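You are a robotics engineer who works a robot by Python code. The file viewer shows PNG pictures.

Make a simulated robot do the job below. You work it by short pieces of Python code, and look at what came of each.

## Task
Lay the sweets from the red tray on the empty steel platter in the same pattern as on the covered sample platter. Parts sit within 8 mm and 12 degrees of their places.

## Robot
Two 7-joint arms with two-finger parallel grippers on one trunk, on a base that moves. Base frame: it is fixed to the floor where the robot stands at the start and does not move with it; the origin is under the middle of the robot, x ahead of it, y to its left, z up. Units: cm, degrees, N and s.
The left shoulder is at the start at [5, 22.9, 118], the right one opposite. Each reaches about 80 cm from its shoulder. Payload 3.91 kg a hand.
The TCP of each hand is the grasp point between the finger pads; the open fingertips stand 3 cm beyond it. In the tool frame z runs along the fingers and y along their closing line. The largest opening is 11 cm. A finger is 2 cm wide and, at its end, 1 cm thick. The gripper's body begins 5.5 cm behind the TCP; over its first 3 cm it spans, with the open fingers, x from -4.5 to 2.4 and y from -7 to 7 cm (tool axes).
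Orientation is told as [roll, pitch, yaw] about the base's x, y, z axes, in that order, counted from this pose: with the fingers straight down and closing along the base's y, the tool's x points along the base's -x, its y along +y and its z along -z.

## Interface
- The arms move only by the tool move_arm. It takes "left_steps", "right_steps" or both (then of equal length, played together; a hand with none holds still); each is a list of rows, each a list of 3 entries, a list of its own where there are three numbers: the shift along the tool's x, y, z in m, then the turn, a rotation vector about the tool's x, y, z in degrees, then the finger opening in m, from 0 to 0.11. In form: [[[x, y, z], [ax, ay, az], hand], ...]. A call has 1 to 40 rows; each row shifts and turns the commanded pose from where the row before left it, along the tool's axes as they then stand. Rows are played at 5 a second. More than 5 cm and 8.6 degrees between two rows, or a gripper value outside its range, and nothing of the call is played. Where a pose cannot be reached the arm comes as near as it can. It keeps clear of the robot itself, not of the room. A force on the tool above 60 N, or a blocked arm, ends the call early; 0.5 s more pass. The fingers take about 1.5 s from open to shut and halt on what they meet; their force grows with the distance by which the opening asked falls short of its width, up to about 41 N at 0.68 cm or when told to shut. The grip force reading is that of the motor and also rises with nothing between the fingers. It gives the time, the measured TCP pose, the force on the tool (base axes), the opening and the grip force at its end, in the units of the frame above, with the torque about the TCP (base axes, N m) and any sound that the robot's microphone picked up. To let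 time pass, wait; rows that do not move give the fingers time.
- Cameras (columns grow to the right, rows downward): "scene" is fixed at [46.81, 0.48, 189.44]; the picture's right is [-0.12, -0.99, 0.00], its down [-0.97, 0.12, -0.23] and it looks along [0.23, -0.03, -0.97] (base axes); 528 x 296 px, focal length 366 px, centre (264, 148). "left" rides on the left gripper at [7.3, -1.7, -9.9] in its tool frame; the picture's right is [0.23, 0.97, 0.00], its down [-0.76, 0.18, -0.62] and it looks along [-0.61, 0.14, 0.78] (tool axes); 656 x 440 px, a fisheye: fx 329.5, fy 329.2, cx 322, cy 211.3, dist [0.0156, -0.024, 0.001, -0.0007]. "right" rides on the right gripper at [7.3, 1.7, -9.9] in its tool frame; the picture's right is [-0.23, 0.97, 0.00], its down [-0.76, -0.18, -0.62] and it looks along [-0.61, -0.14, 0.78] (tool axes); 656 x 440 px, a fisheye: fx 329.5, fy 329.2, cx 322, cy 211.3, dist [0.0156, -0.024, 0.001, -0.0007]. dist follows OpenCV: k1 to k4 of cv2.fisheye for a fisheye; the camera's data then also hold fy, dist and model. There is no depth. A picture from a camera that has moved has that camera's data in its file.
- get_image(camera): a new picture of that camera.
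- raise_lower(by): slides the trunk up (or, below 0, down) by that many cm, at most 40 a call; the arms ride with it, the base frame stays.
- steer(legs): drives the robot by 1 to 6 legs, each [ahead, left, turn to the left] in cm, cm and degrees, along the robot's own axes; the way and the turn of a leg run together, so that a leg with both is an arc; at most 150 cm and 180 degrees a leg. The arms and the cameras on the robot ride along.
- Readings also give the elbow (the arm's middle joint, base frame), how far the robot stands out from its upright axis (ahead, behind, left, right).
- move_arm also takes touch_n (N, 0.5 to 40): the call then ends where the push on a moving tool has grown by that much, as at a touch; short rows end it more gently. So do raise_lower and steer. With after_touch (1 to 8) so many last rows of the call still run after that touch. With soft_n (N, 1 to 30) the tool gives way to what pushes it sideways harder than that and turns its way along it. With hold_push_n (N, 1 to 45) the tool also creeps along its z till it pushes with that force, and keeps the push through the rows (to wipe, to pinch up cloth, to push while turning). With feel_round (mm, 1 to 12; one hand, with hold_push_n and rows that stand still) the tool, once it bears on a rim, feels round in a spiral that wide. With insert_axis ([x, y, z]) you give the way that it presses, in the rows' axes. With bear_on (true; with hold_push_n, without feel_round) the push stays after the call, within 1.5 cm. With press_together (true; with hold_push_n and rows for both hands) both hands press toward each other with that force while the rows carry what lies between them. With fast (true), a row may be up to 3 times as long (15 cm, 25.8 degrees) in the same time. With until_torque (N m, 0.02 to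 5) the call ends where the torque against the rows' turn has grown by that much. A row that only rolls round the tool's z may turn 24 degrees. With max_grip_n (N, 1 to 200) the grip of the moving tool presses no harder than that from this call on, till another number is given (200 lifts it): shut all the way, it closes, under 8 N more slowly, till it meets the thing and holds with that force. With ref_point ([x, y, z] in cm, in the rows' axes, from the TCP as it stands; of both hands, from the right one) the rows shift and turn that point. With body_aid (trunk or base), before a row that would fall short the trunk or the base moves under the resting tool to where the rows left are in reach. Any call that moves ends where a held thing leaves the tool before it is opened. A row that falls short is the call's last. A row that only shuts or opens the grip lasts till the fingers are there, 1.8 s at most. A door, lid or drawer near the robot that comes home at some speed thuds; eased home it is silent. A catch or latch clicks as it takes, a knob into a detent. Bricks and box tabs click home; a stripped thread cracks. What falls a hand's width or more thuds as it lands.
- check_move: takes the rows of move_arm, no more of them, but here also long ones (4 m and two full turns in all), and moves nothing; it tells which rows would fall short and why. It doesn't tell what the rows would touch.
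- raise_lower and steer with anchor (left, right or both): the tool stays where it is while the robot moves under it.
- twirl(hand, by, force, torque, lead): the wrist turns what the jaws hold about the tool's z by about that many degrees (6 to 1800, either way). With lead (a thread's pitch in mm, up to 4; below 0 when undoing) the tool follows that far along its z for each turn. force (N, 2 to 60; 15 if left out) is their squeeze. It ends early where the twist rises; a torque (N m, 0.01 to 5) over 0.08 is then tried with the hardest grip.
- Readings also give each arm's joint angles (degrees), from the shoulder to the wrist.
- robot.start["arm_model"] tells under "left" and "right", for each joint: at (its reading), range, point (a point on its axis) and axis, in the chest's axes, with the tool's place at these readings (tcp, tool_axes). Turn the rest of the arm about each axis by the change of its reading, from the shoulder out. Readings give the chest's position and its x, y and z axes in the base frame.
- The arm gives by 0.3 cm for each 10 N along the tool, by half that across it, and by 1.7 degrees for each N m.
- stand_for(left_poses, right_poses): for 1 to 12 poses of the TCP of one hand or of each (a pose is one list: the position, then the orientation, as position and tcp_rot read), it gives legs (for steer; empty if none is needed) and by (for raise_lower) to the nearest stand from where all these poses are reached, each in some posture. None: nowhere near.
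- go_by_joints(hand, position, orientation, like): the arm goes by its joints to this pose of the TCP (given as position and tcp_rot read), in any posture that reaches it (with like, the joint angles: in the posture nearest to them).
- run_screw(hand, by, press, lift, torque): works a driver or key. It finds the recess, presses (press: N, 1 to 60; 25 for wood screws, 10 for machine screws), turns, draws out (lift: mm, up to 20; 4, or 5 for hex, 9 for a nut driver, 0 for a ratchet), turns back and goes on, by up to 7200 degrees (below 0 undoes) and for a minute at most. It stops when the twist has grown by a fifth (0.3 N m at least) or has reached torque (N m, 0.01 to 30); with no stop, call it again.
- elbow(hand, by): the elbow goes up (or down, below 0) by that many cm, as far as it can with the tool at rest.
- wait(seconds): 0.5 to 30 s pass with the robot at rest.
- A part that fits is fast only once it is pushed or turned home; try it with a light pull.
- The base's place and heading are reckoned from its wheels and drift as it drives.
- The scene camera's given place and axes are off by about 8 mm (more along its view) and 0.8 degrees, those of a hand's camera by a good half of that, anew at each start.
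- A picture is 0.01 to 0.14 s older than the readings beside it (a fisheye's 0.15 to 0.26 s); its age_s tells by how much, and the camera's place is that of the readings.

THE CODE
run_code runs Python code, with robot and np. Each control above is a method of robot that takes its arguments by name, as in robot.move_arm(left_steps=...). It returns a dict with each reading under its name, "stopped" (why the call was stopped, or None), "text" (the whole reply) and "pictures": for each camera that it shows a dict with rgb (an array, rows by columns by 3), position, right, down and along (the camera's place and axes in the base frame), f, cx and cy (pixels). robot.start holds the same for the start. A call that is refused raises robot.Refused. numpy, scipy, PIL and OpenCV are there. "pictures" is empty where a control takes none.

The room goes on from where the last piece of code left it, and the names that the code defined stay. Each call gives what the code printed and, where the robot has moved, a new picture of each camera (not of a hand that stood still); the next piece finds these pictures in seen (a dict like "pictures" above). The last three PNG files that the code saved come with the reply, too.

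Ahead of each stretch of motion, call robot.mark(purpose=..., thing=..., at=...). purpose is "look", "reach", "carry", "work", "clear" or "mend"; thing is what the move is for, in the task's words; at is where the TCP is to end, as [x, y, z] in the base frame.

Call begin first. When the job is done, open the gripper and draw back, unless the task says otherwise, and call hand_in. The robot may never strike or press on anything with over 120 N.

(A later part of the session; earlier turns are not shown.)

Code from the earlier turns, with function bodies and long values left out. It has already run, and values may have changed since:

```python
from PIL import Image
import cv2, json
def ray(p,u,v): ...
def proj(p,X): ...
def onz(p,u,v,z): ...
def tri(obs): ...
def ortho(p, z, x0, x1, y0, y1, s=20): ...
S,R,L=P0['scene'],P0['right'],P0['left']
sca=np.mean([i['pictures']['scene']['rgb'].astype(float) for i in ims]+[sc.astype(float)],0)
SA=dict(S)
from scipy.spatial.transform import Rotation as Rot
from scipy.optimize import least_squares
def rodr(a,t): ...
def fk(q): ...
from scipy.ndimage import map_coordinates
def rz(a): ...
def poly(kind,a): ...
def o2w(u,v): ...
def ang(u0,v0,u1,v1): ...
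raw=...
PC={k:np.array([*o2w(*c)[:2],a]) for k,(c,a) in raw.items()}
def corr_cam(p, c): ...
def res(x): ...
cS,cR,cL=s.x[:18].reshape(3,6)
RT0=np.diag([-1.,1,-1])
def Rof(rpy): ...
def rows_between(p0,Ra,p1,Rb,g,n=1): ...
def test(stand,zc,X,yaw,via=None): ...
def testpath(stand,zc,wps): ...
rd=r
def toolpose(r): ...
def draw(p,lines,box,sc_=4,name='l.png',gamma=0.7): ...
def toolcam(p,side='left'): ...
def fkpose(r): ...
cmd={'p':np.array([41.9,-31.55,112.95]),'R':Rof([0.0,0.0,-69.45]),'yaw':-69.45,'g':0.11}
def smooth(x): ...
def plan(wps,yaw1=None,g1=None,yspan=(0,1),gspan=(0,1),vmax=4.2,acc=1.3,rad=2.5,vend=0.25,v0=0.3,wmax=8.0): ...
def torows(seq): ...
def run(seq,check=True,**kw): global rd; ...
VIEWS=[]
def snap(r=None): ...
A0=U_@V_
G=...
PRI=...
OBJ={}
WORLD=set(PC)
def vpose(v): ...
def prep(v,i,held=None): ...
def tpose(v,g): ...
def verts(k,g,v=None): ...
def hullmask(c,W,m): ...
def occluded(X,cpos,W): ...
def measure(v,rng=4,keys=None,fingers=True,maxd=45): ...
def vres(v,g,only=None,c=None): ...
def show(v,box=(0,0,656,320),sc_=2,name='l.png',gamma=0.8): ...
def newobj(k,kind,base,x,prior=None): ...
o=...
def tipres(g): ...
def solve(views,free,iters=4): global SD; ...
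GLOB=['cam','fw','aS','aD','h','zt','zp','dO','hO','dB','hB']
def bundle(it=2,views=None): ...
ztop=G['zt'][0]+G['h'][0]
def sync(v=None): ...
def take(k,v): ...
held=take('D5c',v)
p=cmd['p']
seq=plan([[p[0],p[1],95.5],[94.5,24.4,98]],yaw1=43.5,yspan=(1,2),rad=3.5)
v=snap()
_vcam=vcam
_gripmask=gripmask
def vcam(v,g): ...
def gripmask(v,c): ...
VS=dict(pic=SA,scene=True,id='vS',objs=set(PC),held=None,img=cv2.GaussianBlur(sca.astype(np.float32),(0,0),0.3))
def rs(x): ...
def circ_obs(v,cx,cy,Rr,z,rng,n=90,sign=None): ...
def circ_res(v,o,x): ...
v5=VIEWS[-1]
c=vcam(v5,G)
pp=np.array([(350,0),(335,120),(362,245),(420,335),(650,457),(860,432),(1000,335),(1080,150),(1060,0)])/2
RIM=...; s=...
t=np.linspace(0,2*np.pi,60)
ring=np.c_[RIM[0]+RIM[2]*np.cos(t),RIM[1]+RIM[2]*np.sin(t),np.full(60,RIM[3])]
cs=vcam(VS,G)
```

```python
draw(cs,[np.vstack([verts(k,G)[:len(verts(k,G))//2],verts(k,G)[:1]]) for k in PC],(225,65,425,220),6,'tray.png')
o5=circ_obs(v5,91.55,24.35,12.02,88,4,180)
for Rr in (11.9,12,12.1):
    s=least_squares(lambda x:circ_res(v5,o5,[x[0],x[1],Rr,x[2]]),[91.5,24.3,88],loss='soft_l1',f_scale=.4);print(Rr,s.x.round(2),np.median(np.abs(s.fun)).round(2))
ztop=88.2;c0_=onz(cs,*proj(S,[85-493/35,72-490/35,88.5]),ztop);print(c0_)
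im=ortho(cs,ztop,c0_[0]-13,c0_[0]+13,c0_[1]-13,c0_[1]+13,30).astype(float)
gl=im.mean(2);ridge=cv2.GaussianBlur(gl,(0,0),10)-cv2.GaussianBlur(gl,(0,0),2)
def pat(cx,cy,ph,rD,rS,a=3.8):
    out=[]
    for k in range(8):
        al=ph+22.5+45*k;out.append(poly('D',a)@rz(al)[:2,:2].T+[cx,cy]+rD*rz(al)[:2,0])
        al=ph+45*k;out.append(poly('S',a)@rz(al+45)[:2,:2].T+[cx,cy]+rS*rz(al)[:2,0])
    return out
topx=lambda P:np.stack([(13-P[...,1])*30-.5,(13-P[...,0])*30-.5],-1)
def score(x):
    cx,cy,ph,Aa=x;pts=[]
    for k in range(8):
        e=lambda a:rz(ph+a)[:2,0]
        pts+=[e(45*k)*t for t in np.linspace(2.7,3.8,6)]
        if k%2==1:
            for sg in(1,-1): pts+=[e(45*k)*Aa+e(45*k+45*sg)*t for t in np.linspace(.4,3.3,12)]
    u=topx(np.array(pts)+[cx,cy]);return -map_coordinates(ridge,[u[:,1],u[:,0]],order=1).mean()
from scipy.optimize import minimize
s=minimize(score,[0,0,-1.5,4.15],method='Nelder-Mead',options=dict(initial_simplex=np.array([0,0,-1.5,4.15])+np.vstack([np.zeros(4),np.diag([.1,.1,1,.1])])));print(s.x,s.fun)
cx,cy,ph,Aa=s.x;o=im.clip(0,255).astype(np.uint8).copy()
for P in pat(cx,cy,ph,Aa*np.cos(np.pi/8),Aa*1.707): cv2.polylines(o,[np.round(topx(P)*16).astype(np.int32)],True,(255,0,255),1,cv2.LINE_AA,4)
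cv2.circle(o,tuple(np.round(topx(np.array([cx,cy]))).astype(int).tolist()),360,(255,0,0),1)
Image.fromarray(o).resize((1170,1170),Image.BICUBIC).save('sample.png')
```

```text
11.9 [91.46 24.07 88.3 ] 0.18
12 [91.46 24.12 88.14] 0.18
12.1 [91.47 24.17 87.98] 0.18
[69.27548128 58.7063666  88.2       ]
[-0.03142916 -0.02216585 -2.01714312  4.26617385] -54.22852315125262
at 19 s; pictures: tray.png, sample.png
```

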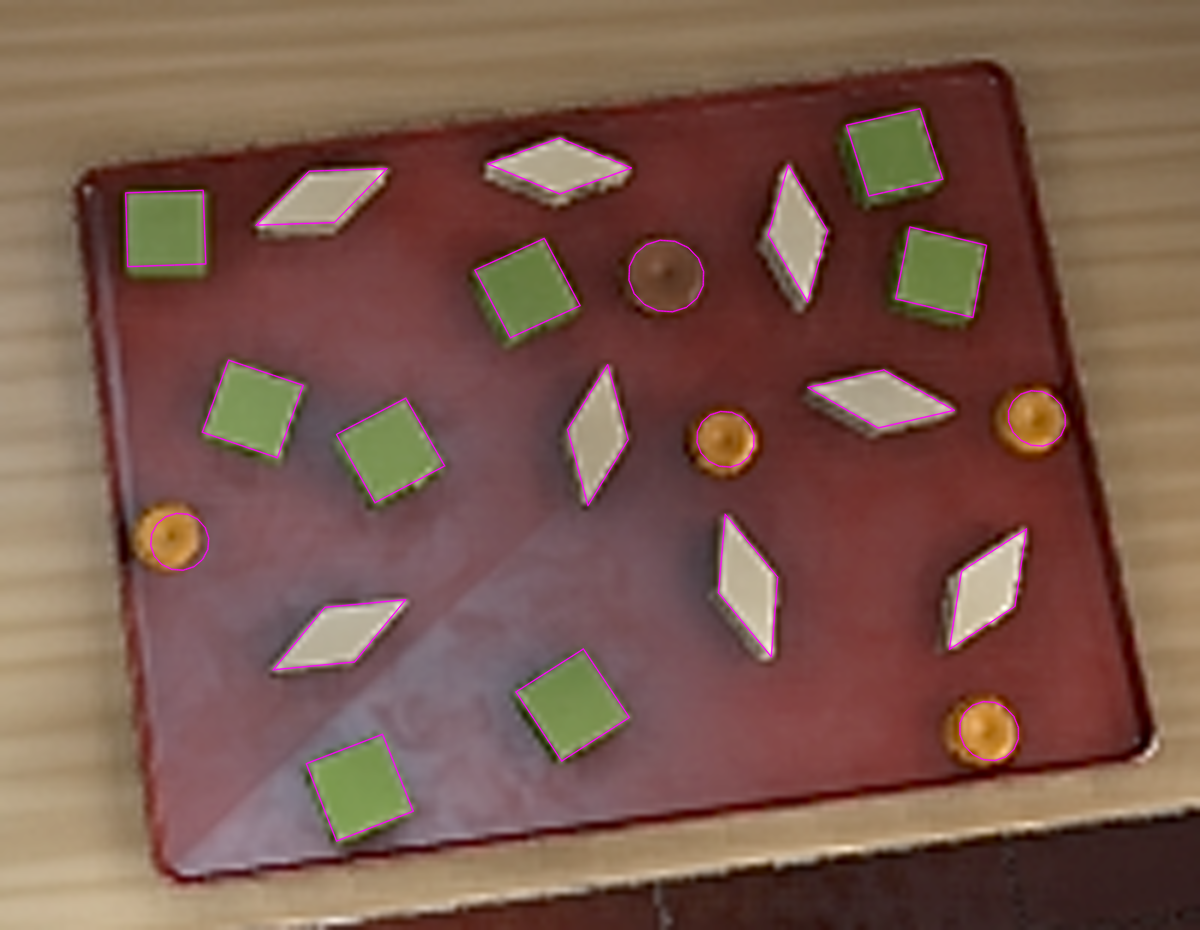

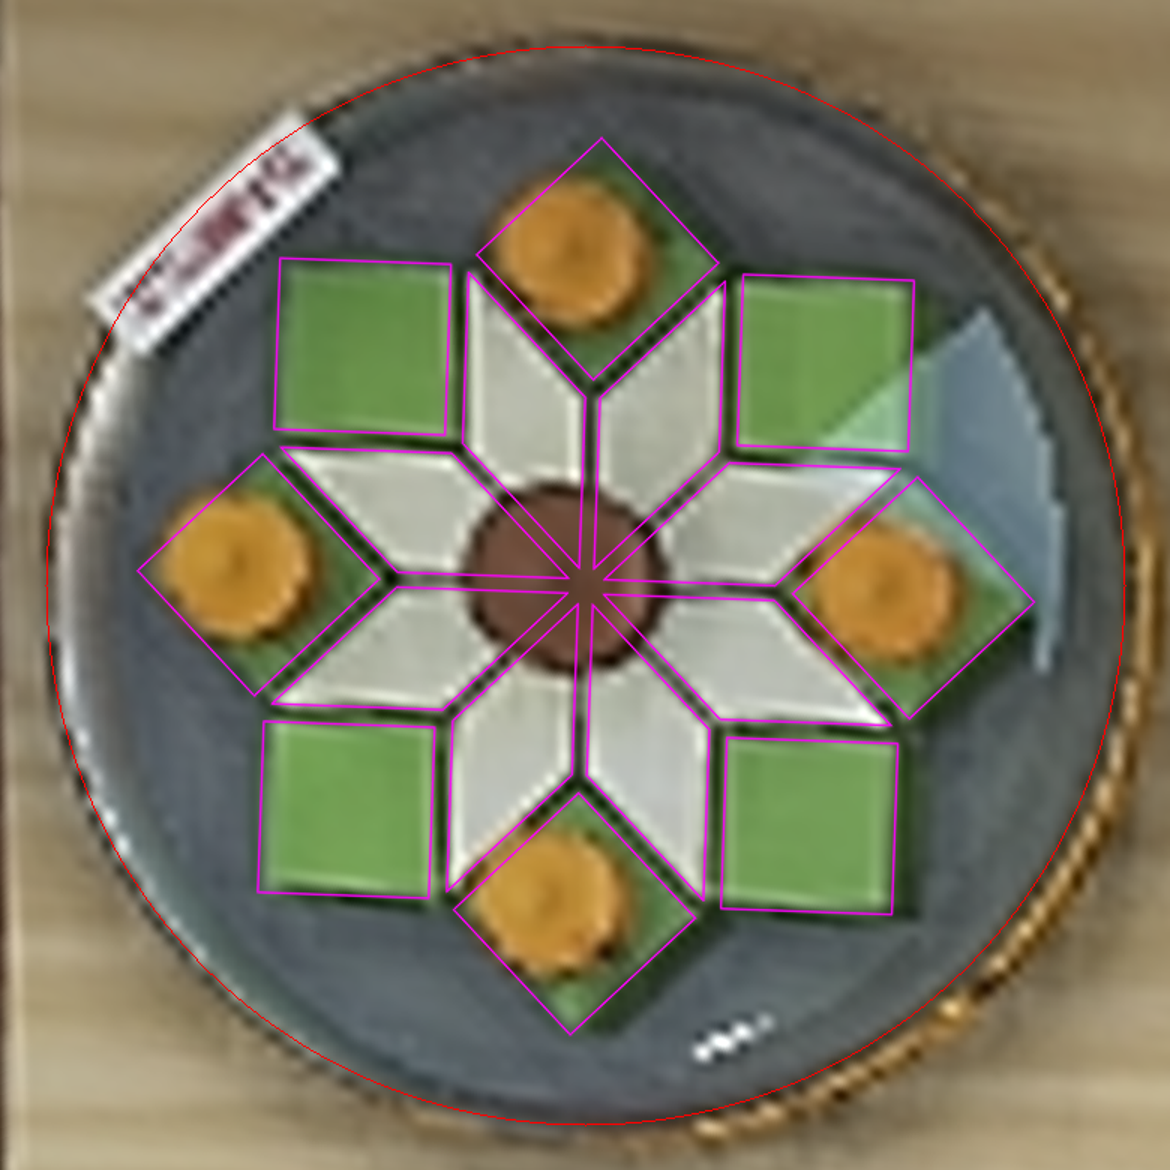

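```python
CEN=np.array([91.42,24.12]);PHI=-2.0;RD=3.95;RS=7.25
def slot(kind,k):
    if kind=='D': al=PHI+22.5+45*k;return np.r_[CEN+RD*rz(al)[:2,0],al]
    al=PHI+45*k
    if kind=='S': return np.r_[CEN+RS*rz(al)[:2,0],al+45]
def tcp_for(target,held,near):
    """TCP xy and yaw that put the held piece on target (x,y,angle)"""
    x=G[held];kind=OBJ[held]['kind']
    if kind in 'SD':
        per=90 if kind=='S' else 180;y=target[2]-x[2];y+=per*np.round((near-y)/per)
    else: y=near
    return target[:2]-rz(y)[:2,:2]@x[:2],y
G[held][2]=-22.5;PRI[held]=(np.r_[G[held][0],0,-22.5,G[held][3],0,0],np.array([.3,.08,.5,.1,.7,.7]));solve([v5],[held]);print(G[held].round(2))
sync(v5);xy,y=tcp_for(slot('D',0),held,43)
seq=plan([[*xy,94],[*xy,91.6]],yaw1=y,yspan=(0,1.0001))
robot.mark(purpose='carry',thing='white diamond sweet',at=[*xy,90.2])
run(seq);v=snap();prep(v,len(VIEWS)-1,held);measure(v,3,fingers=False);solve([v],[held]);print(G[held].round(2))
v6=v;o6=circ_obs(v6,91.46,24.12,12.0,88.14,6,180)
s=least_squares(lambda x:np.r_[circ_res(v5,o5,x),circ_res(v6,o6,x)],[91.5,24.2,12,88],loss='soft_l1',f_scale=.4);RIM=s.x;print(RIM.round(2),np.median(np.abs(s.fun)).round(2),len(o6))
s=least_squares(lambda x:circ_res(v6,o6,[x[0],x[1],RIM[2],x[2]]),[91.5,24.3,88],loss='soft_l1',f_scale=.4);print(s.x.round(2))
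ring=np.c_[RIM[0]+RIM[2]*np.cos(t),RIM[1]+RIM[2]*np.sin(t),np.full(60,RIM[3])]
draw(vcam(v6,G),[ring],(0,0,656,320),2,'l.png');
```

```text
[  0.19  -0.05 -22.09   1.04  -0.52  -0.04]
rows 5 t 20.1 cmd [94.94 25.41 91.6 ] 42.6 | read [95.08, 25.6, 91.65] [-0.4, 0.0, 43.0] fk [95.04 25.58 91.63] | w 2.66 f 8.6 F [-0.2, -0.1, 0.1] chest z 117.7
[  0.18  -0.05 -22.     1.05  -0.49  -0.19]
[91.47 24.47 12.76 86.94] 0.18 74
[91.46 24.46 86.94]
at 20 s; pictures: scene, left, l.png
```

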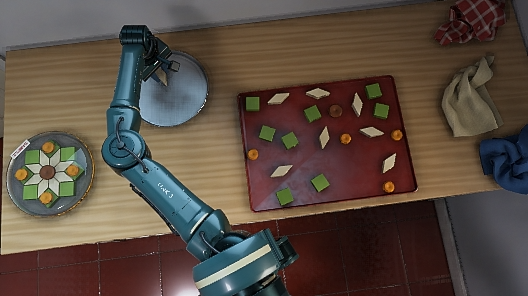

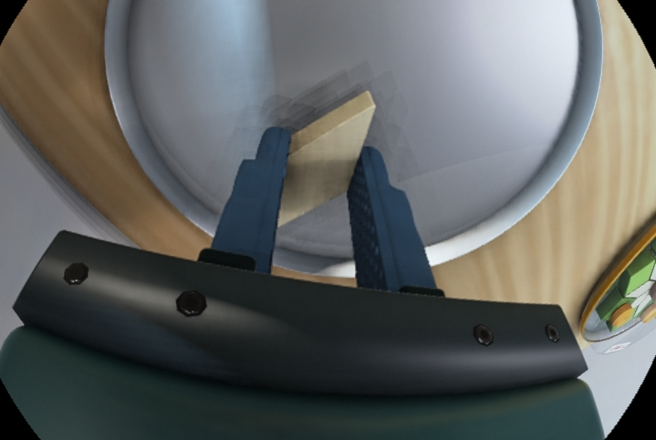

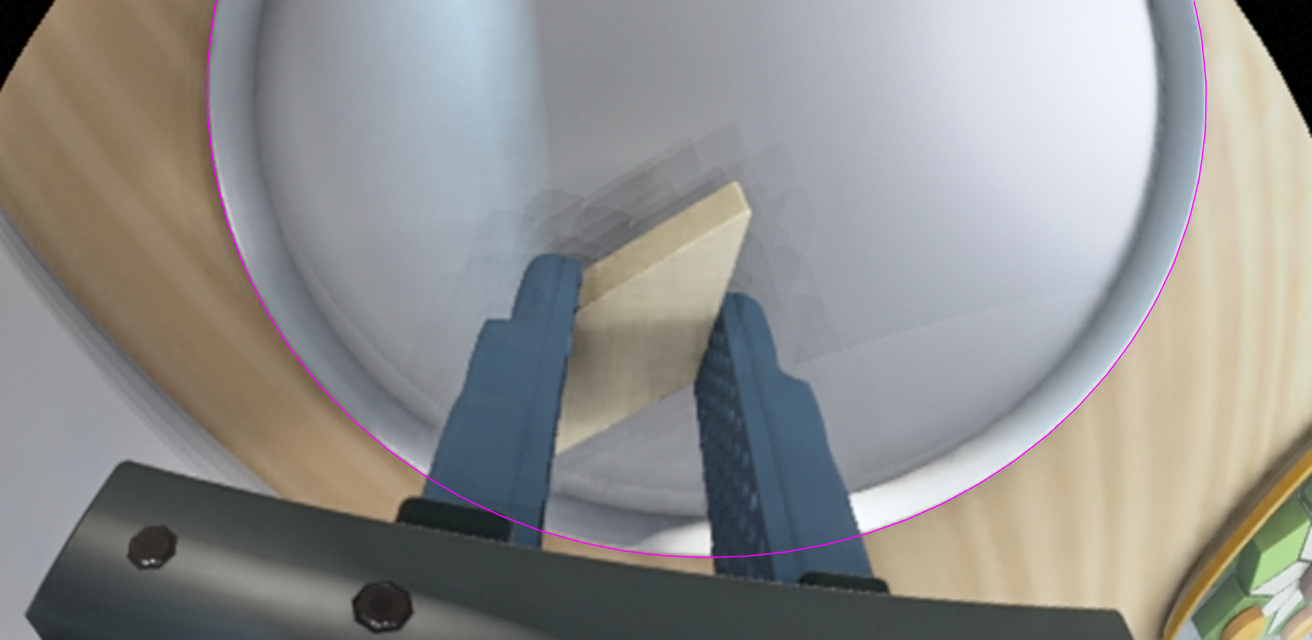

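```python
pics={'move':rd['pictures'].get('left'),'snap':v6['pic'],'seen':seen['left'],'fresh':robot.get_image(camera='left')['pictures']['left']}
for k,p in pics.items():
    if p is None: continue
    vt=dict(v6);vt['img']=cv2.GaussianBlur(p['rgb'].astype(np.float32),(0,0),0.6);o=circ_obs(vt,*RIM,6,180)
    s=least_squares(lambda x:circ_res(vt,o,[x[0],x[1],RIM[2],x[2]]),[91.5,24.3,87],loss='soft_l1',f_scale=.4);print(k,p['age_s'],p['position'],s.x.round(3))
for v in VIEWS:
    p,Rm=tpose(v,G);q=v['pic'];A=np.stack([q['right'],q['down'],q['along']],1)
    pc=q['position']-A@A0.T@np.array([7.3,-1.7,-9.9]);pf,Rf=fkpose(v['r'])
    print(v['id'],'cam-fk',(pc-pf).round(2),'read-fk',(v['r']['left_position']-pf).round(2),'corr',G[v['id']].round(2),'rot',np.degrees(Rot.from_matrix(A@A0.T@Rf.T).as_rotvec()).round(2),np.degrees(Rot.from_matrix(Rof(v['r']['left_tcp_rot'])@Rf.T).as_rotvec()).round(2))
Image.fromarray(ortho(cs,87.2,78,106,10,38,35)).save('r.png')
```

```text
snap 0.199 [ 90.72  19.4  101.68] [91.451 24.476 86.937]
seen 0.199 [ 90.72  19.4  101.68] [91.449 24.476 86.937]
fresh 0.199 [ 90.72  19.4  101.68] [91.453 24.478 86.937]
v0 cam-fk [-0.1   0.19  0.1 ] read-fk [ 0.09  0.04 -0.05] corr [-0.   -0.01  0.   -0.    0.   -0.04] rot [ 0.02 -0.01 -0.05] [-0.05 -0.1   0.09]
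v1 cam-fk [0.09 0.11 0.15] read-fk [-0.12  0.08  0.08] corr [ 0.06 -0.03 -0.   -0.07 -0.06  0.05] rot [ 0.05  0.   -0.08] [-0.1   0.11 -0.04]
v2 cam-fk [-0.12 -0.06  0.21] read-fk [ 0.03 -0.01  0.13] corr [-0.04  0.    0.03  0.04  0.04 -0.06] rot [ 0.04  0.02 -0.16] [-0.03  0.01 -0.01]
v3 cam-fk [0.12 0.13 0.07] read-fk [ 0.09  0.1  -0.02] corr [-0.03 -0.   -0.    0.02  0.02  0.03] rot [-0.06  0.04 -0.04] [0.14 0.02 0.08]
v4 cam-fk [0.07 0.04 0.03] read-fk [-0.01  0.07  0.02] corr [ 0.02  0.04 -0.02  0.01  0.01  0.02] rot [ 0.06 -0.1  -0.2 ] [ 0.06 -0.02 -0.03]
v5 cam-fk [-0.03  0.04  0.04] read-fk [-0.08 -0.04 -0.1 ] corr [ 0.  0.  0. -0. -0. -0.] rot [ 0.05  0.04 -0.01] [0.07 0.17 0.06]
v6 cam-fk [-0.08 -0.    0.15] read-fk [0.04 0.02 0.02] corr [0. 0. 0. 0. 0. 0.] rot [ 0.01 -0.07 -0.11] [-0.07 -0.05 -0.02]
at 20 s; pictures: r.png
```

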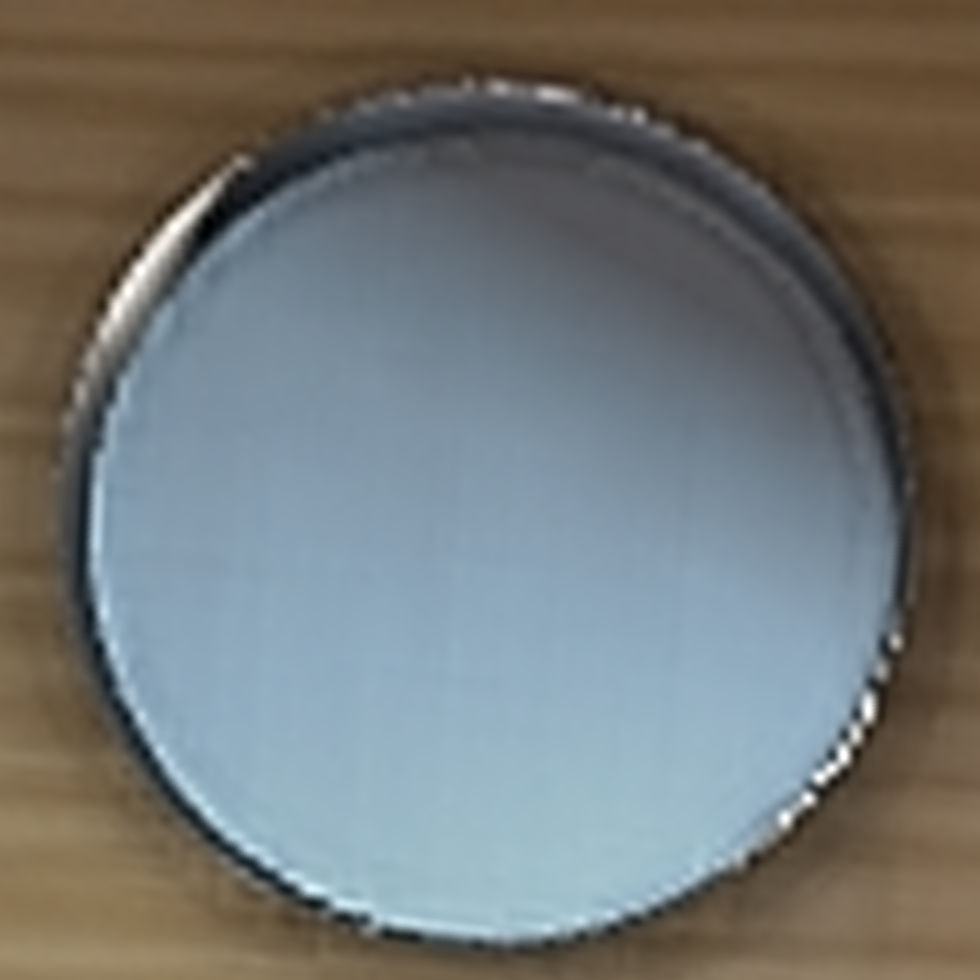

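```python
def vpose(v):
    r=v['r'];pf,Rf=fkpose(r);ps=[np.array(r['left_position']),pf];Rs=[Rof(r['left_tcp_rot']),Rf,Rf]
    if 'pic' in v:
        q=v['pic'];A=np.stack([q['right'],q['down'],q['along']],1);Rc=Rot.from_matrix(A@A0.T).as_matrix()
        ps.append(q['position']-Rc@np.array([7.3,-1.7,-9.9])-[0,0,0.1]);Rs.append(Rot.from_rotvec([0,0,np.radians(0.08)]).as_matrix()@Rc)
    return np.mean(ps,0),Rot.from_matrix(Rs).mean().as_matrix()
for v in VIEWS: v['p'],v['R']=vpose(v)
CEN=np.array([91.4,24.2])
sync(v6);xy,y=tcp_for(slot('D',0),held,43)
seq=plan([[*xy,90.7]],yaw1=y,vmax=0.5,vend=0.15)+[(np.r_[xy,z],y,0.0) for z in np.arange(90.6,89.55,-0.1)]
robot.mark(purpose='carry',thing='white diamond sweet',at=[*xy,90.2])
run(seq,touch_n=1.8);print(rd['text'][:600])
v=snap();prep(v,len(VIEWS)-1,held);measure(v,3,fingers=False);solve([v],[held]);print(G[held].round(2),v['p'],verts(held,G,v)[4:].round(2))
```

```text
rows 14 t 22.8 cmd [94.93 25.5  89.6 ] 42.5 | read [94.93, 25.42, 90.02] [0.2, -0.1, 42.4] fk [94.92 25.41 90.12] | w 2.66 f 8.2 F [0.3, -0.3, 0.3] chest z 117.7
STOPPED stopped in row 11 (left hand): the force on the tool changed by as much as was asked; the commanded pose now lies on the row's line, as far along as the tool got
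clock: 22.8
left_position: [94.93, 25.42, 90.02]
left_tcp_rot: [0.2, -0.1, 42.4]
left_ft_force: [0.3, -0.3, 0.3]
left_torque: [0.01, -0.02, 0.02]
left_grip_width: 2.66
left_finger_force: 8.2
left_joint angles: [98.7, 114.5, -110.7, 51.9, -85.0, 77.8, -130.5]
left_elbow: [65.57, 26.88, 115.32]
right_position: [10.77, -37.57, 114.99]
right_tcp_rot: [0.0, -0.1, -69.5]
right_ft_force: [0.1, 0.5, -0.3]
right_torque: [0.02, 0.02, 0.02]
right_grip_width: 11.01
right_finger_force: 0.1
right_joint angles: [95.4, 53.5, -62.7, 119.0, -70.5, 115.5, -109.3]
right_elbow: [-16.13, -36.17, 120.42]
left joints
[  0.18  -0.04 -21.98   1.03  -0.51  -0.21] [94.94170599 25.42619735 90.11003161] [[98.45 26.77 86.47]
 [94.6  26.9  86.43]
 [91.78 24.27 86.42]
 [95.63 24.14 86.45]]
at 23 s; pictures: scene, left
```

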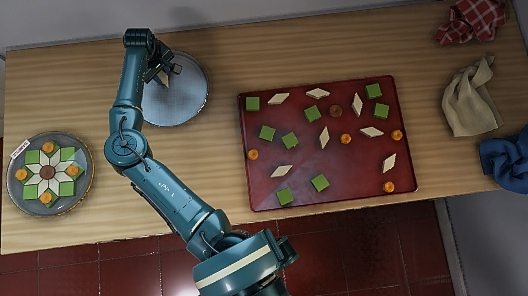

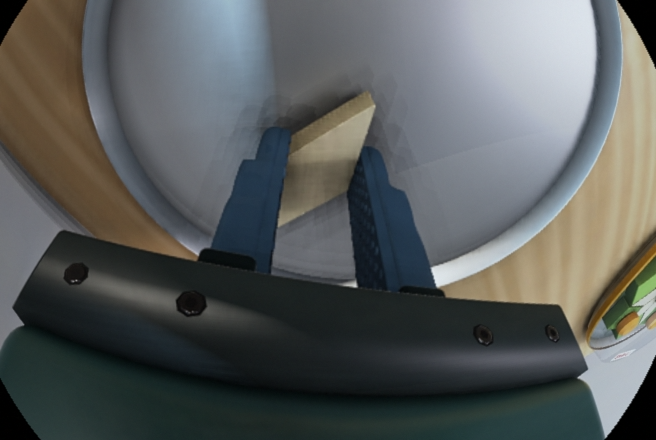

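```python
G['zp']=np.array([86.44]);PRI['zp']=(86.44,0.06)
def line_obs(v,A_,B_,rng,outdir):
    c=vcam(v,G);ts=np.linspace(0,1,30);X=A_+ts[:,None]*(B_-A_);u=proj(c,X);tg=proj(c,X+.002*(B_-A_))-u;tg/=np.linalg.norm(tg,axis=1)[:,None];nr=np.c_[-tg[:,1],tg[:,0]]
    nr*=np.sign(((proj(c,X+outdir*.1)-u)*nr).sum(1))[:,None];gm=gripmask(v,c);out=[];ss=np.arange(-rng,rng+.01,.25);H_,W_=v['img'].shape[:2]
    for i in range(30):
        if not(rng+2<u[i,0]<W_-rng-2 and rng+2<u[i,1]<H_-4) or gm[int(u[i,1]),int(u[i,0])] or np.hypot(u[i,0]-322,u[i,1]-211)>335: continue
        pts=(u[i]+ss[:,None]*nr[i]).astype(np.float32);pr=cv2.remap(v['img'],pts[None,:,0],pts[None,:,1],cv2.INTER_CUBIC)[0]
        g=pr[4:,1]-pr[:-4,1];b=np.argmax(g)
        if g[b]>6: out.append([ts[i],*(u[i]+ss[2+b]*nr[i]),*nr[i]])
    return np.array(out).reshape(-1,5)
def tray_lines(x):
    x0,x1,y0,y1,z,a=x;Rr=rz(a);c=np.array([68,-20,0])
    f=lambda p:Rr@(np.array(p)-c)+c
    return [(f([x0,y0+3,z]),f([x0,y1-3,z]),np.array([-1,0,0])),(f([x1,y0+3,z]),f([x1,y1-3,z]),np.array([1,0,0])),(f([x0+3,y0,z]),f([x1-3,y0,z]),np.array([0,-1,0])),(f([x0+3,y1,z]),f([x1-3,y1,z]),np.array([0,1,0]))]
TRY=np.array([51.3,86.6,-43.6,3.2,87.4,0.3])
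for rng in (10,4):
    ob=[(v,i,line_obs(v,*tray_lines(TRY)[i][:2],rng if not v.get('scene') else rng/2.5,tray_lines(TRY)[i][2])) for v in VIEWS[:5]+[VS] for i in range(4) if not(v is VIEWS[0] and i==0)]
    def rs(x):
        ls=tray_lines(x);return np.concatenate([((proj(vcam(v,G),ls[i][0]+o[:,:1]*(ls[i][1]-ls[i][0]))-o[:,1:3])*o[:,3:5]).sum(1) for v,i,o in ob if len(o)])
    s=least_squares(rs,TRY,loss='soft_l1',f_scale=.5);TRY=s.x;print(TRY.round(2),np.median(np.abs(s.fun)))
for k in sorted(WORLD): print(k,G[k].round(2))
a=ortho(vcam(VIEWS[1],G),86.5,48,90,-47,7,20);b=ortho(vcam(VS,G),86.5,48,90,-47,7,20)
Image.fromarray((255*(a/255)**.6).astype(np.uint8)).save('l.png');Image.fromarray((255*(b/255)**.6).astype(np.uint8)).save('r.png')
```

```text
[ 51.26  87.03 -44.15   3.53  87.4    0.16] 0.2745249513524757
[ 51.26  87.02 -44.14   3.52  87.4    0.13] 0.30309565259647386
B0 [ 77.65 -24.83   0.18]
D0 [ 83.66  -8.53 -72.41]
D1 [ 83.85 -20.45 -98.65]
D2 [ 78.97 -31.56  -2.59]
D3 [ 70.03 -20.16 -16.72]
D4 [  70.14  -34.06 -106.18]
D6 [ 60.32 -37.38 -42.19]
D7 [ 61.87  -6.52 -68.91]
O0 [67.31  0.46  0.18]
O1 [ 69.15 -26.34   0.18]
O2 [ 68.36 -41.53   0.18]
O3 [ 53.7  -36.24   0.18]
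S0 [ 82.96  -0.68 -94.84]
S1 [ 82.57 -37.09 -83.64]
S2 [ 77.78 -17.91 -71.56]
S3 [  76.13  -38.2  -111.3 ]
S4 [  73.32   -3.81 -116.24]
S5 [ 70.48 -10.13 -68.76]
S6 [ 57.26 -16.92 -64.8 ]
S7 [ 54.64  -6.49 -75.98]
at 23 s; pictures: l.png, r.png
```

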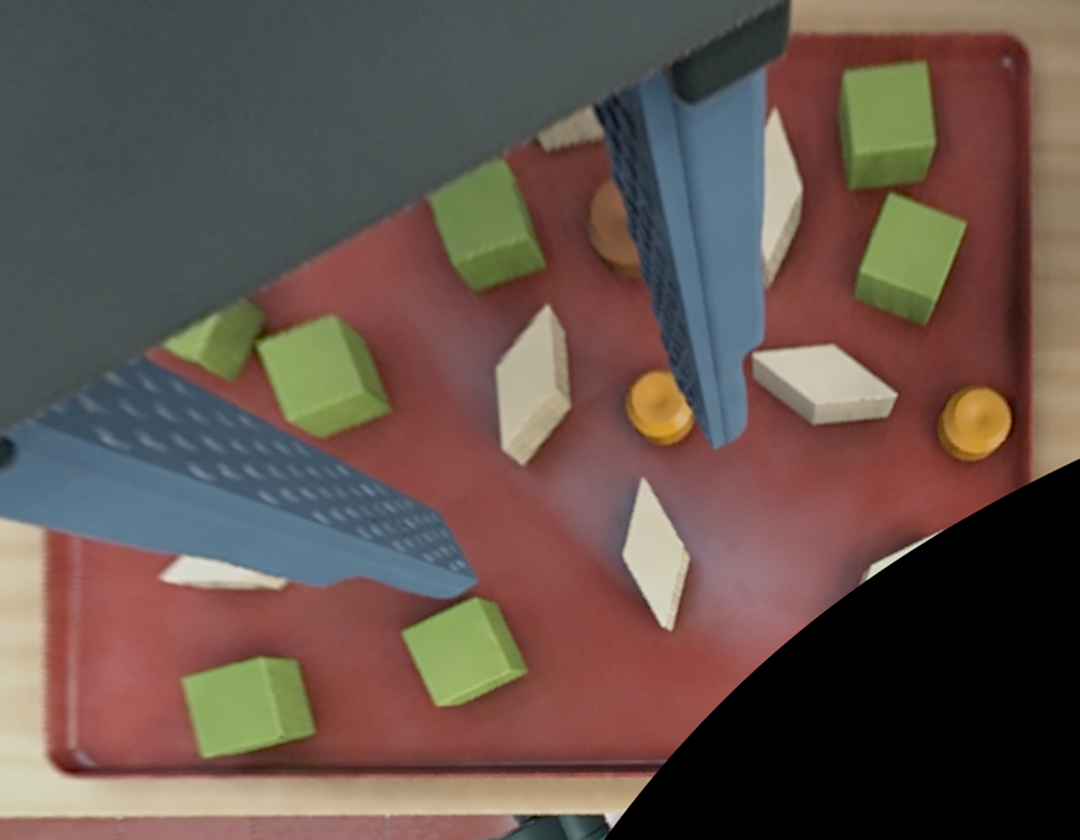

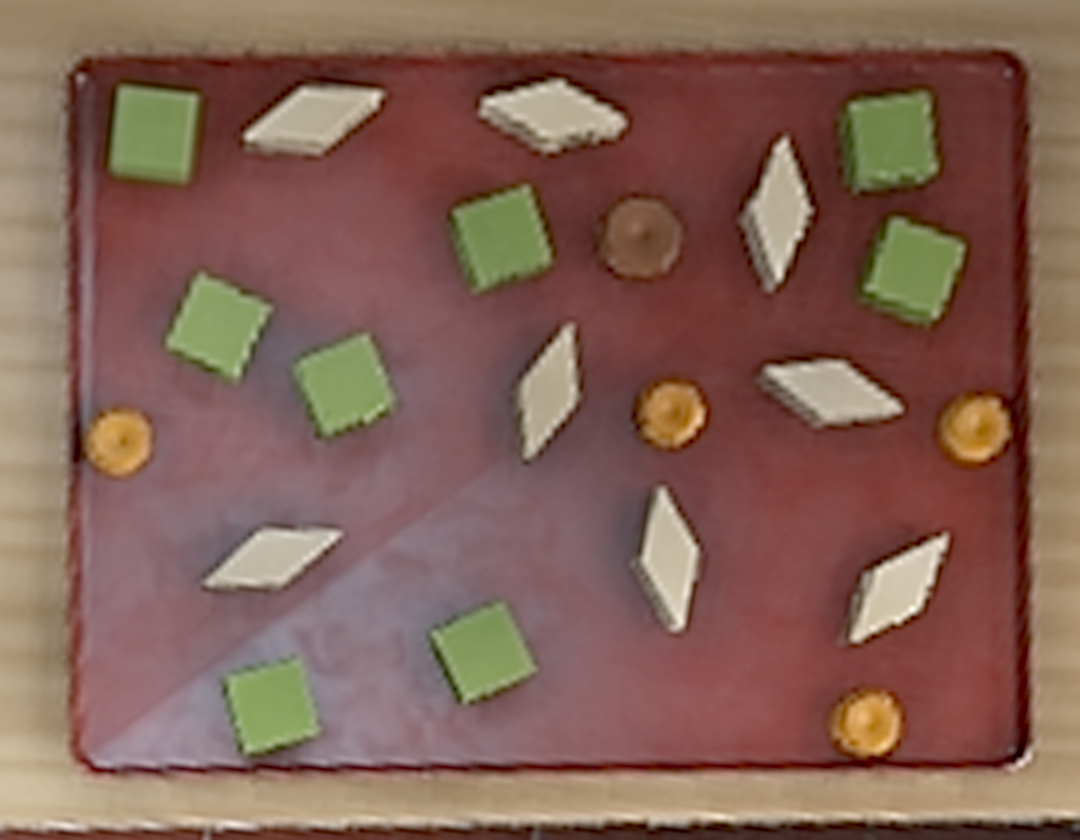

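```python
def pdist(P,Q):
    """signed gap of two convex polygons (separating axis; true distance when apart)"""
    best=-1e9
    for A_,B_ in((P,Q),(Q,P)):
        E=np.roll(A_,-1,0)-A_;N=np.c_[E[:,1],-E[:,0]];N/=np.linalg.norm(N,axis=1)[:,None];N*=np.sign(((A_-A_.mean(0))*N).sum(1))[:,None]
        best=max(best,((B_@N.T).min(0)-(A_*N).sum(1)).max())
    return best
def foot(kind,x):
    a={'S':3.82,'D':3.82,'O':3.25,'B':4.0}[kind];return poly(kind,a)@rz(x[2])[:2,:2].T+x[:2]
def fingers(xy,psi,w,th=1.05):
    return [np.array([[1,s*w/2],[1,s*(w/2+th)],[-1,s*(w/2+th)],[-1,s*w/2]])@rz(psi)[:2,:2].T+xy for s in(1,-1)]
def room(xy,psi,w,skip=(),base='tray'):
    F=fingers(np.array(xy),psi,w+0.1);d=[(round(min(pdist(f,foot(OBJ[k]['kind'],G[k])) for f in F),2),k) for k in WORLD if k not in skip and OBJ[k]['base']==base]
    V=np.vstack(F);rim=min(V[:,0].min()-TRY[0],TRY[1]-V[:,0].max(),V[:,1].min()-TRY[2],TRY[3]-V[:,1].max())
    return (min(d) if d else None),round(float(rim),2)
for k in sorted(WORLD):
    x=G[k]
    if k[0]=='D': print(k,[(round((x[2]+s)%180),room(x[:2],x[2]+s,3.9,[k])) for s in(22.5,-22.5)])
    if k[0]=='S': print(k,[(round((x[2]+s)%180),room(x[:2],x[2]+s,5.0,[k])) for s in(0,90)])
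for d in (0.2,0.3,0.4):
    s1=slot('D',1);ps=s1[2]+22.5;F=fingers(s1[:2]+d*rz(ps)[:2,0],ps,3.5)
    print(d,[[round(pdist(f,foot('D',slot('D',k))),2) for f in F] for k in(0,3)])
print(pdist(foot('D',slot('D',0)),foot('D',slot('D',1))),pdist(foot('D',slot('D',0)),foot('S',slot('S',0))),pdist(foot('S',slot('S',1)),foot('S',slot('S',0))))
```

```text
D0 [(130, ((np.float64(2.99), 'S0'), 0.38)), (85, ((np.float64(4.85), 'S0'), 0.23))]
D1 [(104, ((np.float64(1.18), 'S2'), -0.03)), (59, ((np.float64(0.77), 'S2'), 0.04))]
D2 [(20, ((np.float64(1.06), 'S1'), 6.07)), (155, ((np.float64(1.94), 'B0'), 5.85))]
D3 [(6, ((np.float64(1.43), 'O1'), 15.68)), (141, ((np.float64(1.58), 'O1'), 14.28))]
D4 [(96, ((np.float64(2.01), 'S3'), 8.75)), (51, ((np.float64(1.97), 'S3'), 7.39))]
D6 [(160, ((np.float64(4.07), 'O3'), 3.55)), (115, ((np.float64(2.13), 'O3'), 4.55))]
D7 [(134, ((np.float64(1.96), 'S7'), 7.21)), (89, ((np.float64(1.9), 'S7'), 7.54))]
S0 [(85, ((np.float64(3.27), 'S4'), 0.39)), (175, ((np.float64(0.9), 'D0'), 0.53))]
S1 [(96, ((np.float64(0.34), 'S3'), 0.76)), (6, ((np.float64(1.33), 'D2'), 3.06))]
S2 [(108, ((np.float64(1.72), 'D3'), 5.51)), (18, ((np.float64(1.23), 'B0'), 7.15))]
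S3 [(69, ((np.float64(0.95), 'S1'), 3.7)), (159, ((np.float64(2.05), 'S1'), 2.22))]
S4 [(64, ((np.float64(2.07), 'O0'), 4.85)), (154, ((np.float64(0.63), 'S5'), 3.66))]
S5 [(111, ((np.float64(1.68), 'S4'), 11.42)), (21, ((np.float64(1.84), 'S4'), 9.94))]
S6 [(115, ((np.float64(5.01), 'D3'), 2.31)), (25, ((np.float64(5.12), 'S7'), 3.56))]
S7 [(104, ((np.float64(2.15), 'D7'), -0.35)), (14, ((np.float64(4.56), 'D7'), 1.54))]
0.2 [[np.float64(2.34), np.float64(-0.01)], [np.float64(1.26), np.float64(4.48)]]
0.3 [[np.float64(2.42), np.float64(0.09)], [np.float64(1.34), np.float64(4.55)]]
0.4 [[np.float64(2.49), np.float64(0.19)], [np.float64(1.41), np.float64(4.62)]]
0.3220512115516101 0.3543506536940697 0.5153762594698676
at 23 s; pictures: none, as the robot has not moved
```

```python
NAME={'D':'white diamond sweet','S':'green square sweet','O':'orange round sweet','B':'brown round sweet'}
ZT=94.6
def still(seq,n=1): return seq+[seq[-1]]*n
def setg(seq,i,g): return [(p,y,(g if j>=i else g0)) for j,(p,y,g0) in enumerate(seq)]
def chain(seq): 
    q,y,g=seq[-1];return dict(p=q.copy(),R=Rof([0,0,y]),yaw=y,g=g)
def plan_from(state,*a,**k):
    old=dict(cmd);cmd.update(state)
    try: return plan(*a,**k)
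    finally: cmd.update(old)
def look(held=None,rngs=(5,2.5)):
    v=snap();prep(v,len(VIEWS)-1,held)
    for rng in rngs:
        measure(v,rng,fingers=False,maxd=32)
        ks=[k for k in v['obs']];vs=[u for u in VIEWS[:-1]+[VS] if set(u['obs'])&set(ks)]
        e=solve(vs+[v],ks+[v['id']],2)
    return v
def quality(v,k):
    if k not in v['obs']: return 0,9
    r=vres(v,G,k)[k]*0.6;return len(r),round(float(np.median(np.abs(r))),2)
PLACED={}
def placed(held,v,name,base='plat',xy=None):
    p,Rm=tpose(v,G) if v is not None else vpose(dict(r=rd));M=Rm@RT0;y=np.degrees(np.arctan2(M[1,0],M[0,0]));x=G[held]
    c=p+M@np.r_[x[:2],x[3]-3]
    newobj(name,OBJ[held]['kind'],base,[c[0],c[1],y+x[2]],[.25,.25,3]);WORLD.add(name);return name
def grasp_pose(k,psi,delta):
    x=G[k];kind=OBJ[k]['kind']
    if kind=='S': y=x[2]+90*np.round((psi-x[2])/90)
    elif kind=='D':
        c=[x[2]+s+180*n for s in(22.5,-22.5) for n in range(-3,4)];y=min(c,key=lambda a:abs(a-psi))
    else: y=psi
    return x[:2]+delta*rz(y)[:2,0],float(y)
def top(k): return verts(k,G)[0,2]
def leave_to(k,psi,delta,w,kind_left,w_rel=None,zt=None,via=None):
    """let go (if w_rel), rise, and go to just above the sweet k"""
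    zt=zt or ZT;p=cmd['p'].copy();xy,y=grasp_pose(k,psi,delta);zh=top(k)+3+1.1
    if w_rel is not None:
        robot.mark(purpose='clear',thing=NAME[kind_left],at=[p[0],p[1],zt])
        run([(p,cmd['yaw'],w_rel)],check=False)
    d=xy-p[:2];d/=np.linalg.norm(d)
    seq=plan([[p[0],p[1],zt+0.6]]+(via or [])+[[*xy,max(zt,zh+1.5)],[*xy,zh]],yaw1=y,yspan=(1,2+len(via or [])),rad=[2.2]+[6]*len(via or [])+[2.5],v0=0.6,vend=0.35)
    i=next(j for j,s in enumerate(seq) if np.linalg.norm(s[0][:2]-p[:2])>4)
    seq=still(setg(seq,i,w))
    robot.mark(purpose='reach',thing=NAME[OBJ[k]['kind']],at=[*xy,top(k)+2.2])
    run(seq);old=G[k].copy();v=look();print('hover',k,quality(v,k),'moved',(G[k]-old).round(2),'view',G[v['id']].round(2));return v
G[held][2]=-22.3
placed(held,v,'PD0');print(G['PD0'],slot('D',0));sync(v)
cmd['g']=0.0
v=leave_to('D3',6,0.5,0.04,'D',0.036);show(v)
```

```text
[95.10470256 25.52259708 20.17034854] [95.09985515 25.58331916 20.5       ]
rows 1 t 23.4 cmd [94.94 25.43 90.11] 42.5 | read [94.93, 25.42, 90.02] [0.1, -0.1, 42.4] fk [94.93 25.39 90.11] | w 3.55 f 0.0 F [-0.6, -0.2, 1.1] chest z 117.7
rows 19 t 27.4 cmd [ 70.53 -20.11  92.3 ] 5.8 | read [70.42, -20.16, 92.31] [0.2, -0.1, 5.7] fk [ 70.35 -20.18  92.33] | w 4.06 f 0.1 F [0.7, -0.2, -0.7] chest z 117.92
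hover D3 (56, 0.3) moved [ 0.01  0.02 -0.32] view [-0.01  0.03  0.16  0.02 -0.01  0.  ]
at 27 s; pictures: scene, left, l.png
```

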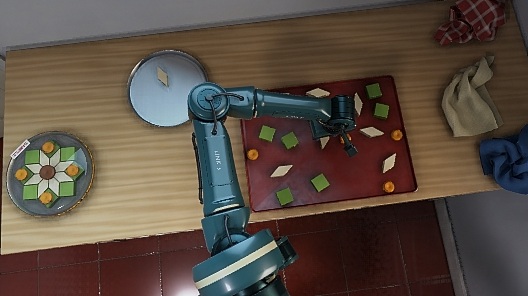

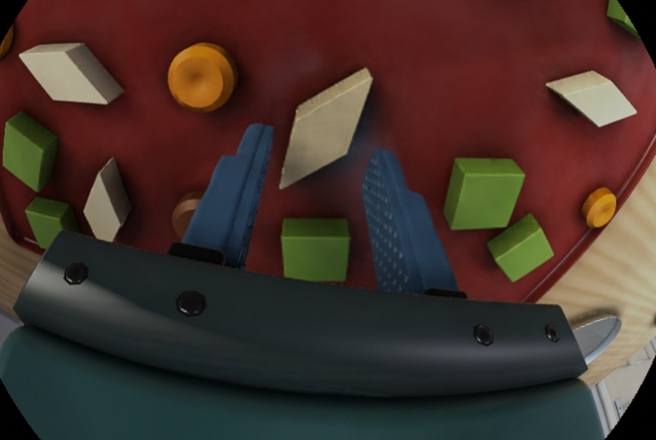

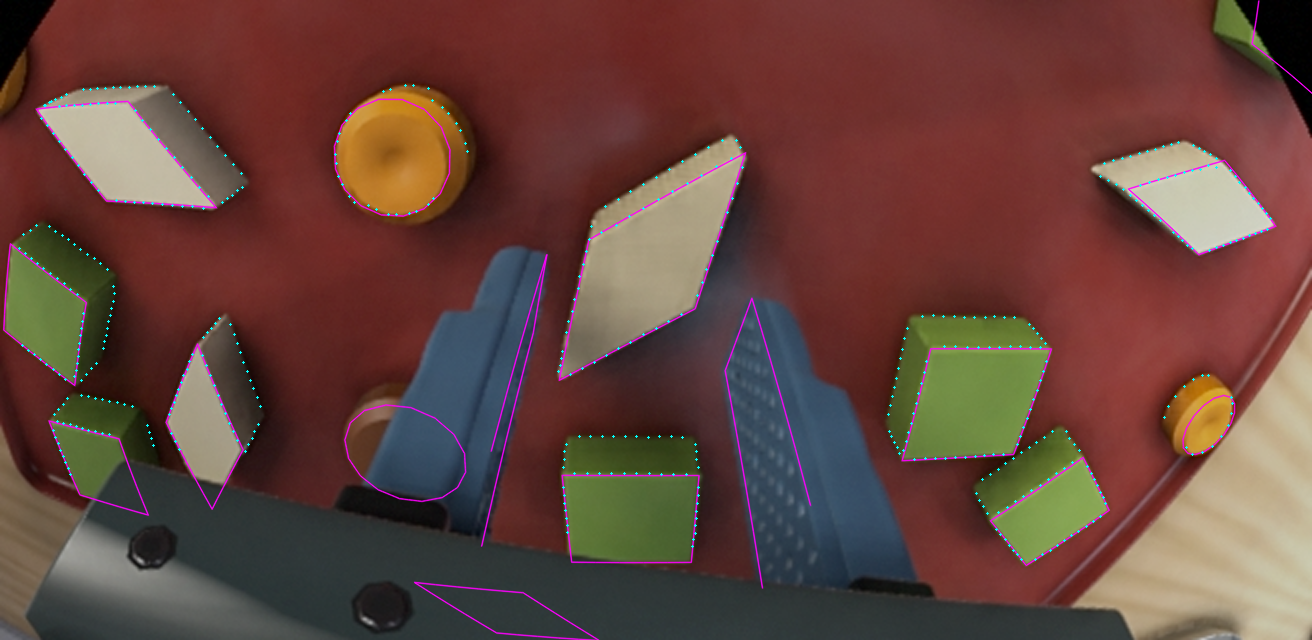

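```python
import time
t0=time.time();bundle(2,VIEWS+[VS]);print(time.time()-t0,[G[u['id']][:3].round(2).tolist() for u in VIEWS])
def pick_carry(k,v,psi,delta,depth,target,psi_place,zt=None,zhover=None,via=None,off=(0,0),grip=6):
    zt=zt or ZT;sync(v);xy,y=grasp_pose(k,psi,delta);zg=top(k)+3-depth;kind=OBJ[k]['kind']
    p=cmd['p'];seq=plan([[*xy,p[2]-0.7],[*xy,zg]],yaw1=y,yspan=(0,0.999),vmax=1.2,rad=0.5,vend=0.2)
    seq+=[(seq[-1][0],y,0.0)]
    robot.mark(purpose='reach',thing=NAME[kind],at=[*xy,zg])
    run(seq,max_grip_n=grip)
    wexp={'D':2.68,'S':3.78,'O':3.1,'B':3.9}[kind]
    if abs(rd['left_grip_width']-wexp)>(0.2 if kind in 'SD' else 0.45): raise RuntimeError('odd grip width')
    th=G[k][2]-y;th=90*np.round(th/90) if kind=='S' else 22.5*np.sign((th+90)%180-90) if kind=='D' else 0
    hk='H'+k;newobj(hk,kind,'hand',[-delta,0,th,depth,0,0],[.3,.06,.6,.12,1,1]);WORLD.discard(k)
    txy,ty=tcp_for(target,hk,psi_place);txy=txy+off
    zh=zhover or (G['zp'][0]+2*G['h'][0]+0.7+3-depth)
    seq=plan([[*xy,zt+0.8]]+(via or [])+[[*txy,max(zt+0.8,zh+1.5)],[*txy,zh]],yaw1=ty,yspan=(1,2+len(via or [])),rad=[2.2]+[6]*len(via or [])+[2.2],v0=0.5,vend=0.3)
    robot.mark(purpose='carry',thing=NAME[kind],at=[*txy,zh-2.3])
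    run(still(seq));v=look(hk)
    print('held',G[hk].round(2),quality(v,hk),'view',G[v['id']].round(2))
    for q in sorted(WORLD):
        if q[0]=='P': print(' ',q,err(q),quality(v,q))
    return v,hk
def err(q):
    kind=q[1];x=G[q]
    if kind in 'DS':
        s=slot(kind,int(q[2]));per=180 if kind=='D' else 90;return [round(float(a),2) for a in(*(x[:2]-s[:2]),(x[2]-s[2]+per/2)%per-per/2)]
    s=slot('S',int(q[2]))[:2] if kind=='O' else CEN
    return (x[:2]-s).round(2).tolist()
v,held=pick_carry('D3',VIEWS[-1],6,0.5,1.0,slot('D',1),88);show(v,(100,0,560,300),3)
```

```text
bundle 0.209 {'cam': [-0.01, 0.13, 1.06, 0.1, 0.37, 0.09], 'fw': [0.12, -0.0, 0.94], 'aS': [3.84], 'aD': [3.86], 'h': [1.69], 'zt': [86.43], 'zp': [86.44], 'dO': [2.8], 'hO': [1.3], 'dB': [3.72], 'hB': [1.43]}
0.5034441947937012 [[0.01, -0.02, -0.01], [0.04, -0.04, -0.02], [0.01, 0.03, -0.01], [-0.06, -0.02, -0.03], [-0.0, 0.04, -0.04], [0.0, -0.0, 0.0], [0.0, 0.0, 0.0], [0.0, 0.0, 0.0], [0.01, 0.02, 0.12]]
rows 4 t 29.7 cmd [ 70.58 -20.11  90.12] 5.3 | read [70.49, -20.15, 89.96] [-0.1, 0.2, 5.2] fk [ 70.57 -20.1   90.08] | w 2.68 f 8.3 F [-0.5, 0.0, 0.1] chest z 117.92
rows 20 t 33.9 cmd [93.06 28.29 92.52] 88.0 | read [93.07, 28.26, 92.27] [0.3, 0.2, 87.8] fk [93.07 28.33 92.3 ] | w 2.68 f 8.1 F [0.5, 1.0, 0.0] chest z 117.49
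held [ -0.4   -0.03 -21.86   1.03  -0.83  -0.3 ] (37, 0.3) view [ 0.    0.    0.02 -0.01 -0.01 -0.  ]
  PD0 [-0.05, -0.13, 0.54] (45, 0.73)
at 34 s; pictures: scene, left, l.png
```

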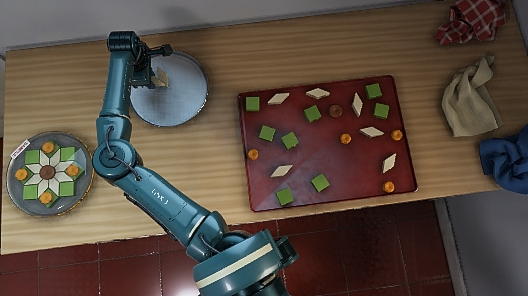

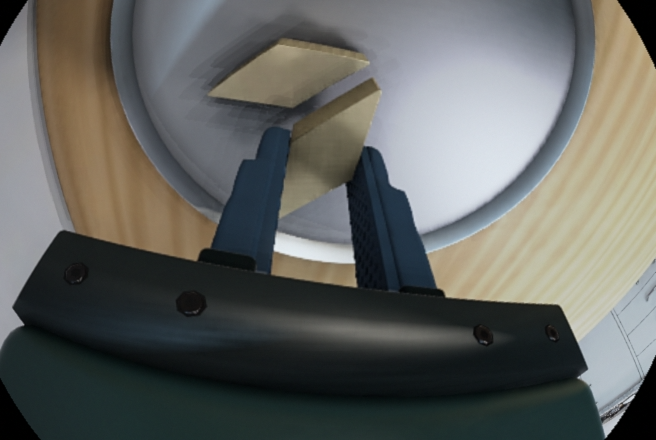

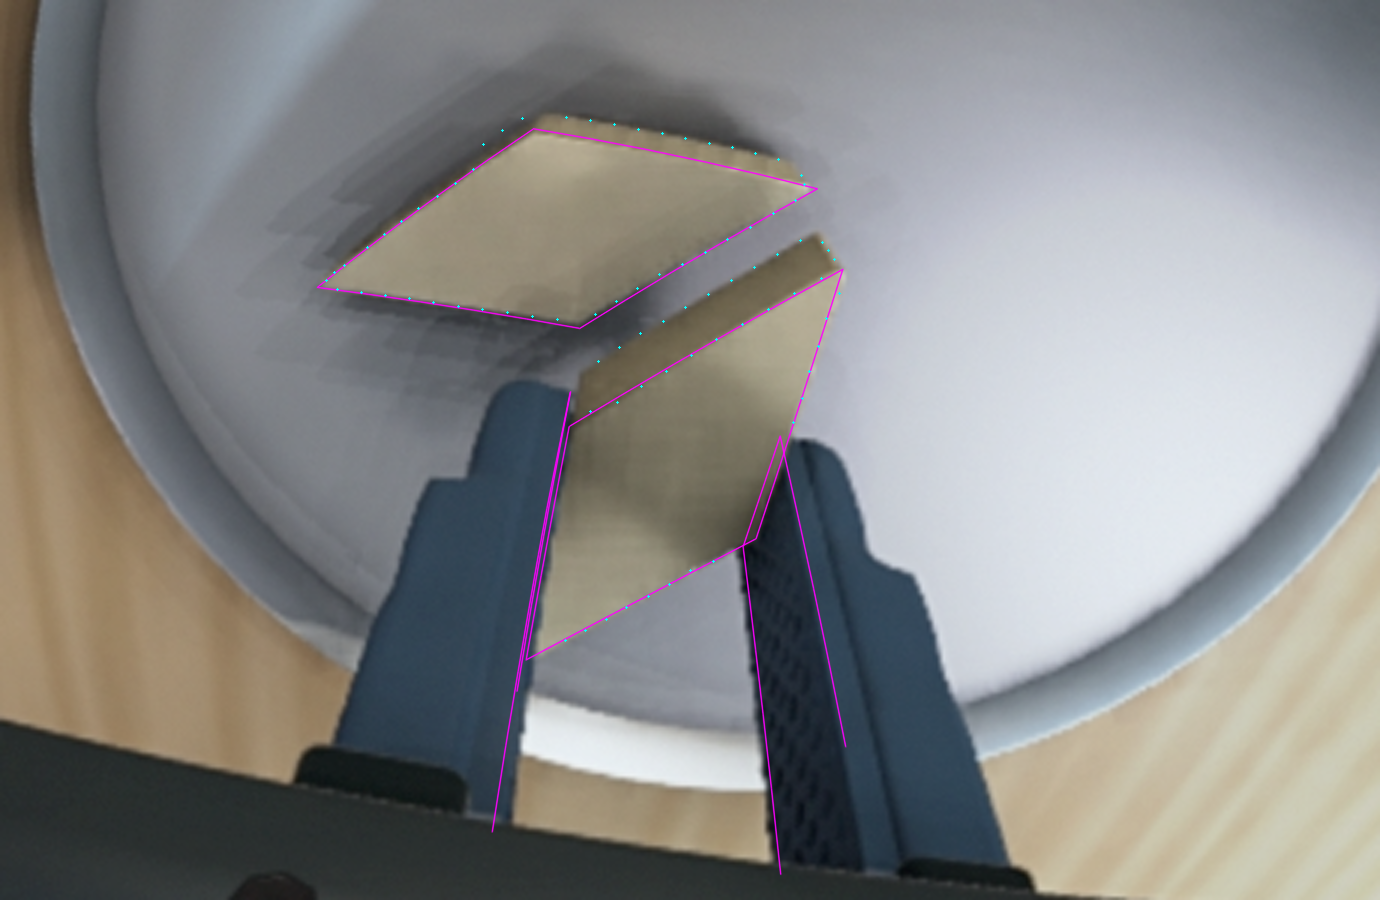

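```python
_verts=verts
G['aP']=np.array([3.80]);PRI['aP']=(3.8,0.015);GLOB.append('aP')
def verts(k,g,v=None):
    if k in OBJ and OBJ[k]['base']!='tray' and OBJ[k]['kind'] in 'SD':
        g=dict(g);g['aS']=g['aD']=g['aP']
    return _verts(k,g,v)
measure(v,2.5,fingers=False,maxd=32);bundle(2,VIEWS+[VS]);print(err('PD0'),quality(v,'PD0'),G[held].round(2))
RV=[(u,circ_obs(u,91.4,24.2,12.35,87.5,6,180)) for u in (VIEWS[7],v)]
s=least_squares(lambda x:np.concatenate([circ_res(u,o,x) for u,o in RV]),[91.4,24.2,12.35,87.5],loss='soft_l1',f_scale=.4);print(s.x.round(2))
for u,o in RV+[(v5,o5),(v6,o6)]: print(least_squares(lambda x:circ_res(u,o,[x[0],x[1],12.35,x[2]]),[91.4,24.2,87.5],loss='soft_l1',f_scale=.4).x.round(2))
```

```text
bundle 0.204 {'cam': [-0.01, 0.13, 1.09, 0.13, 0.36, 0.12], 'fw': [0.11, 0.0, 0.94], 'aS': [3.84], 'aD': [3.86], 'h': [1.69], 'zt': [86.4], 'zp': [86.42], 'dO': [2.8], 'hO': [1.3], 'dB': [3.72], 'hB': [1.42], 'aP': [3.8]}
[-0.08, -0.13, 0.72] (44, 0.4) [-4.200e-01 -2.000e-02 -2.182e+01  1.060e+00 -1.080e+00 -2.600e-01]
[91.52 24.18 11.61 88.17]
[91.38 24.35 87.53]
[91.36 24.29 87.32]
[91.46 24.31 87.56]
[91.41 24.33 87.38]
at 34 s; pictures: none, as the robot has not moved
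```

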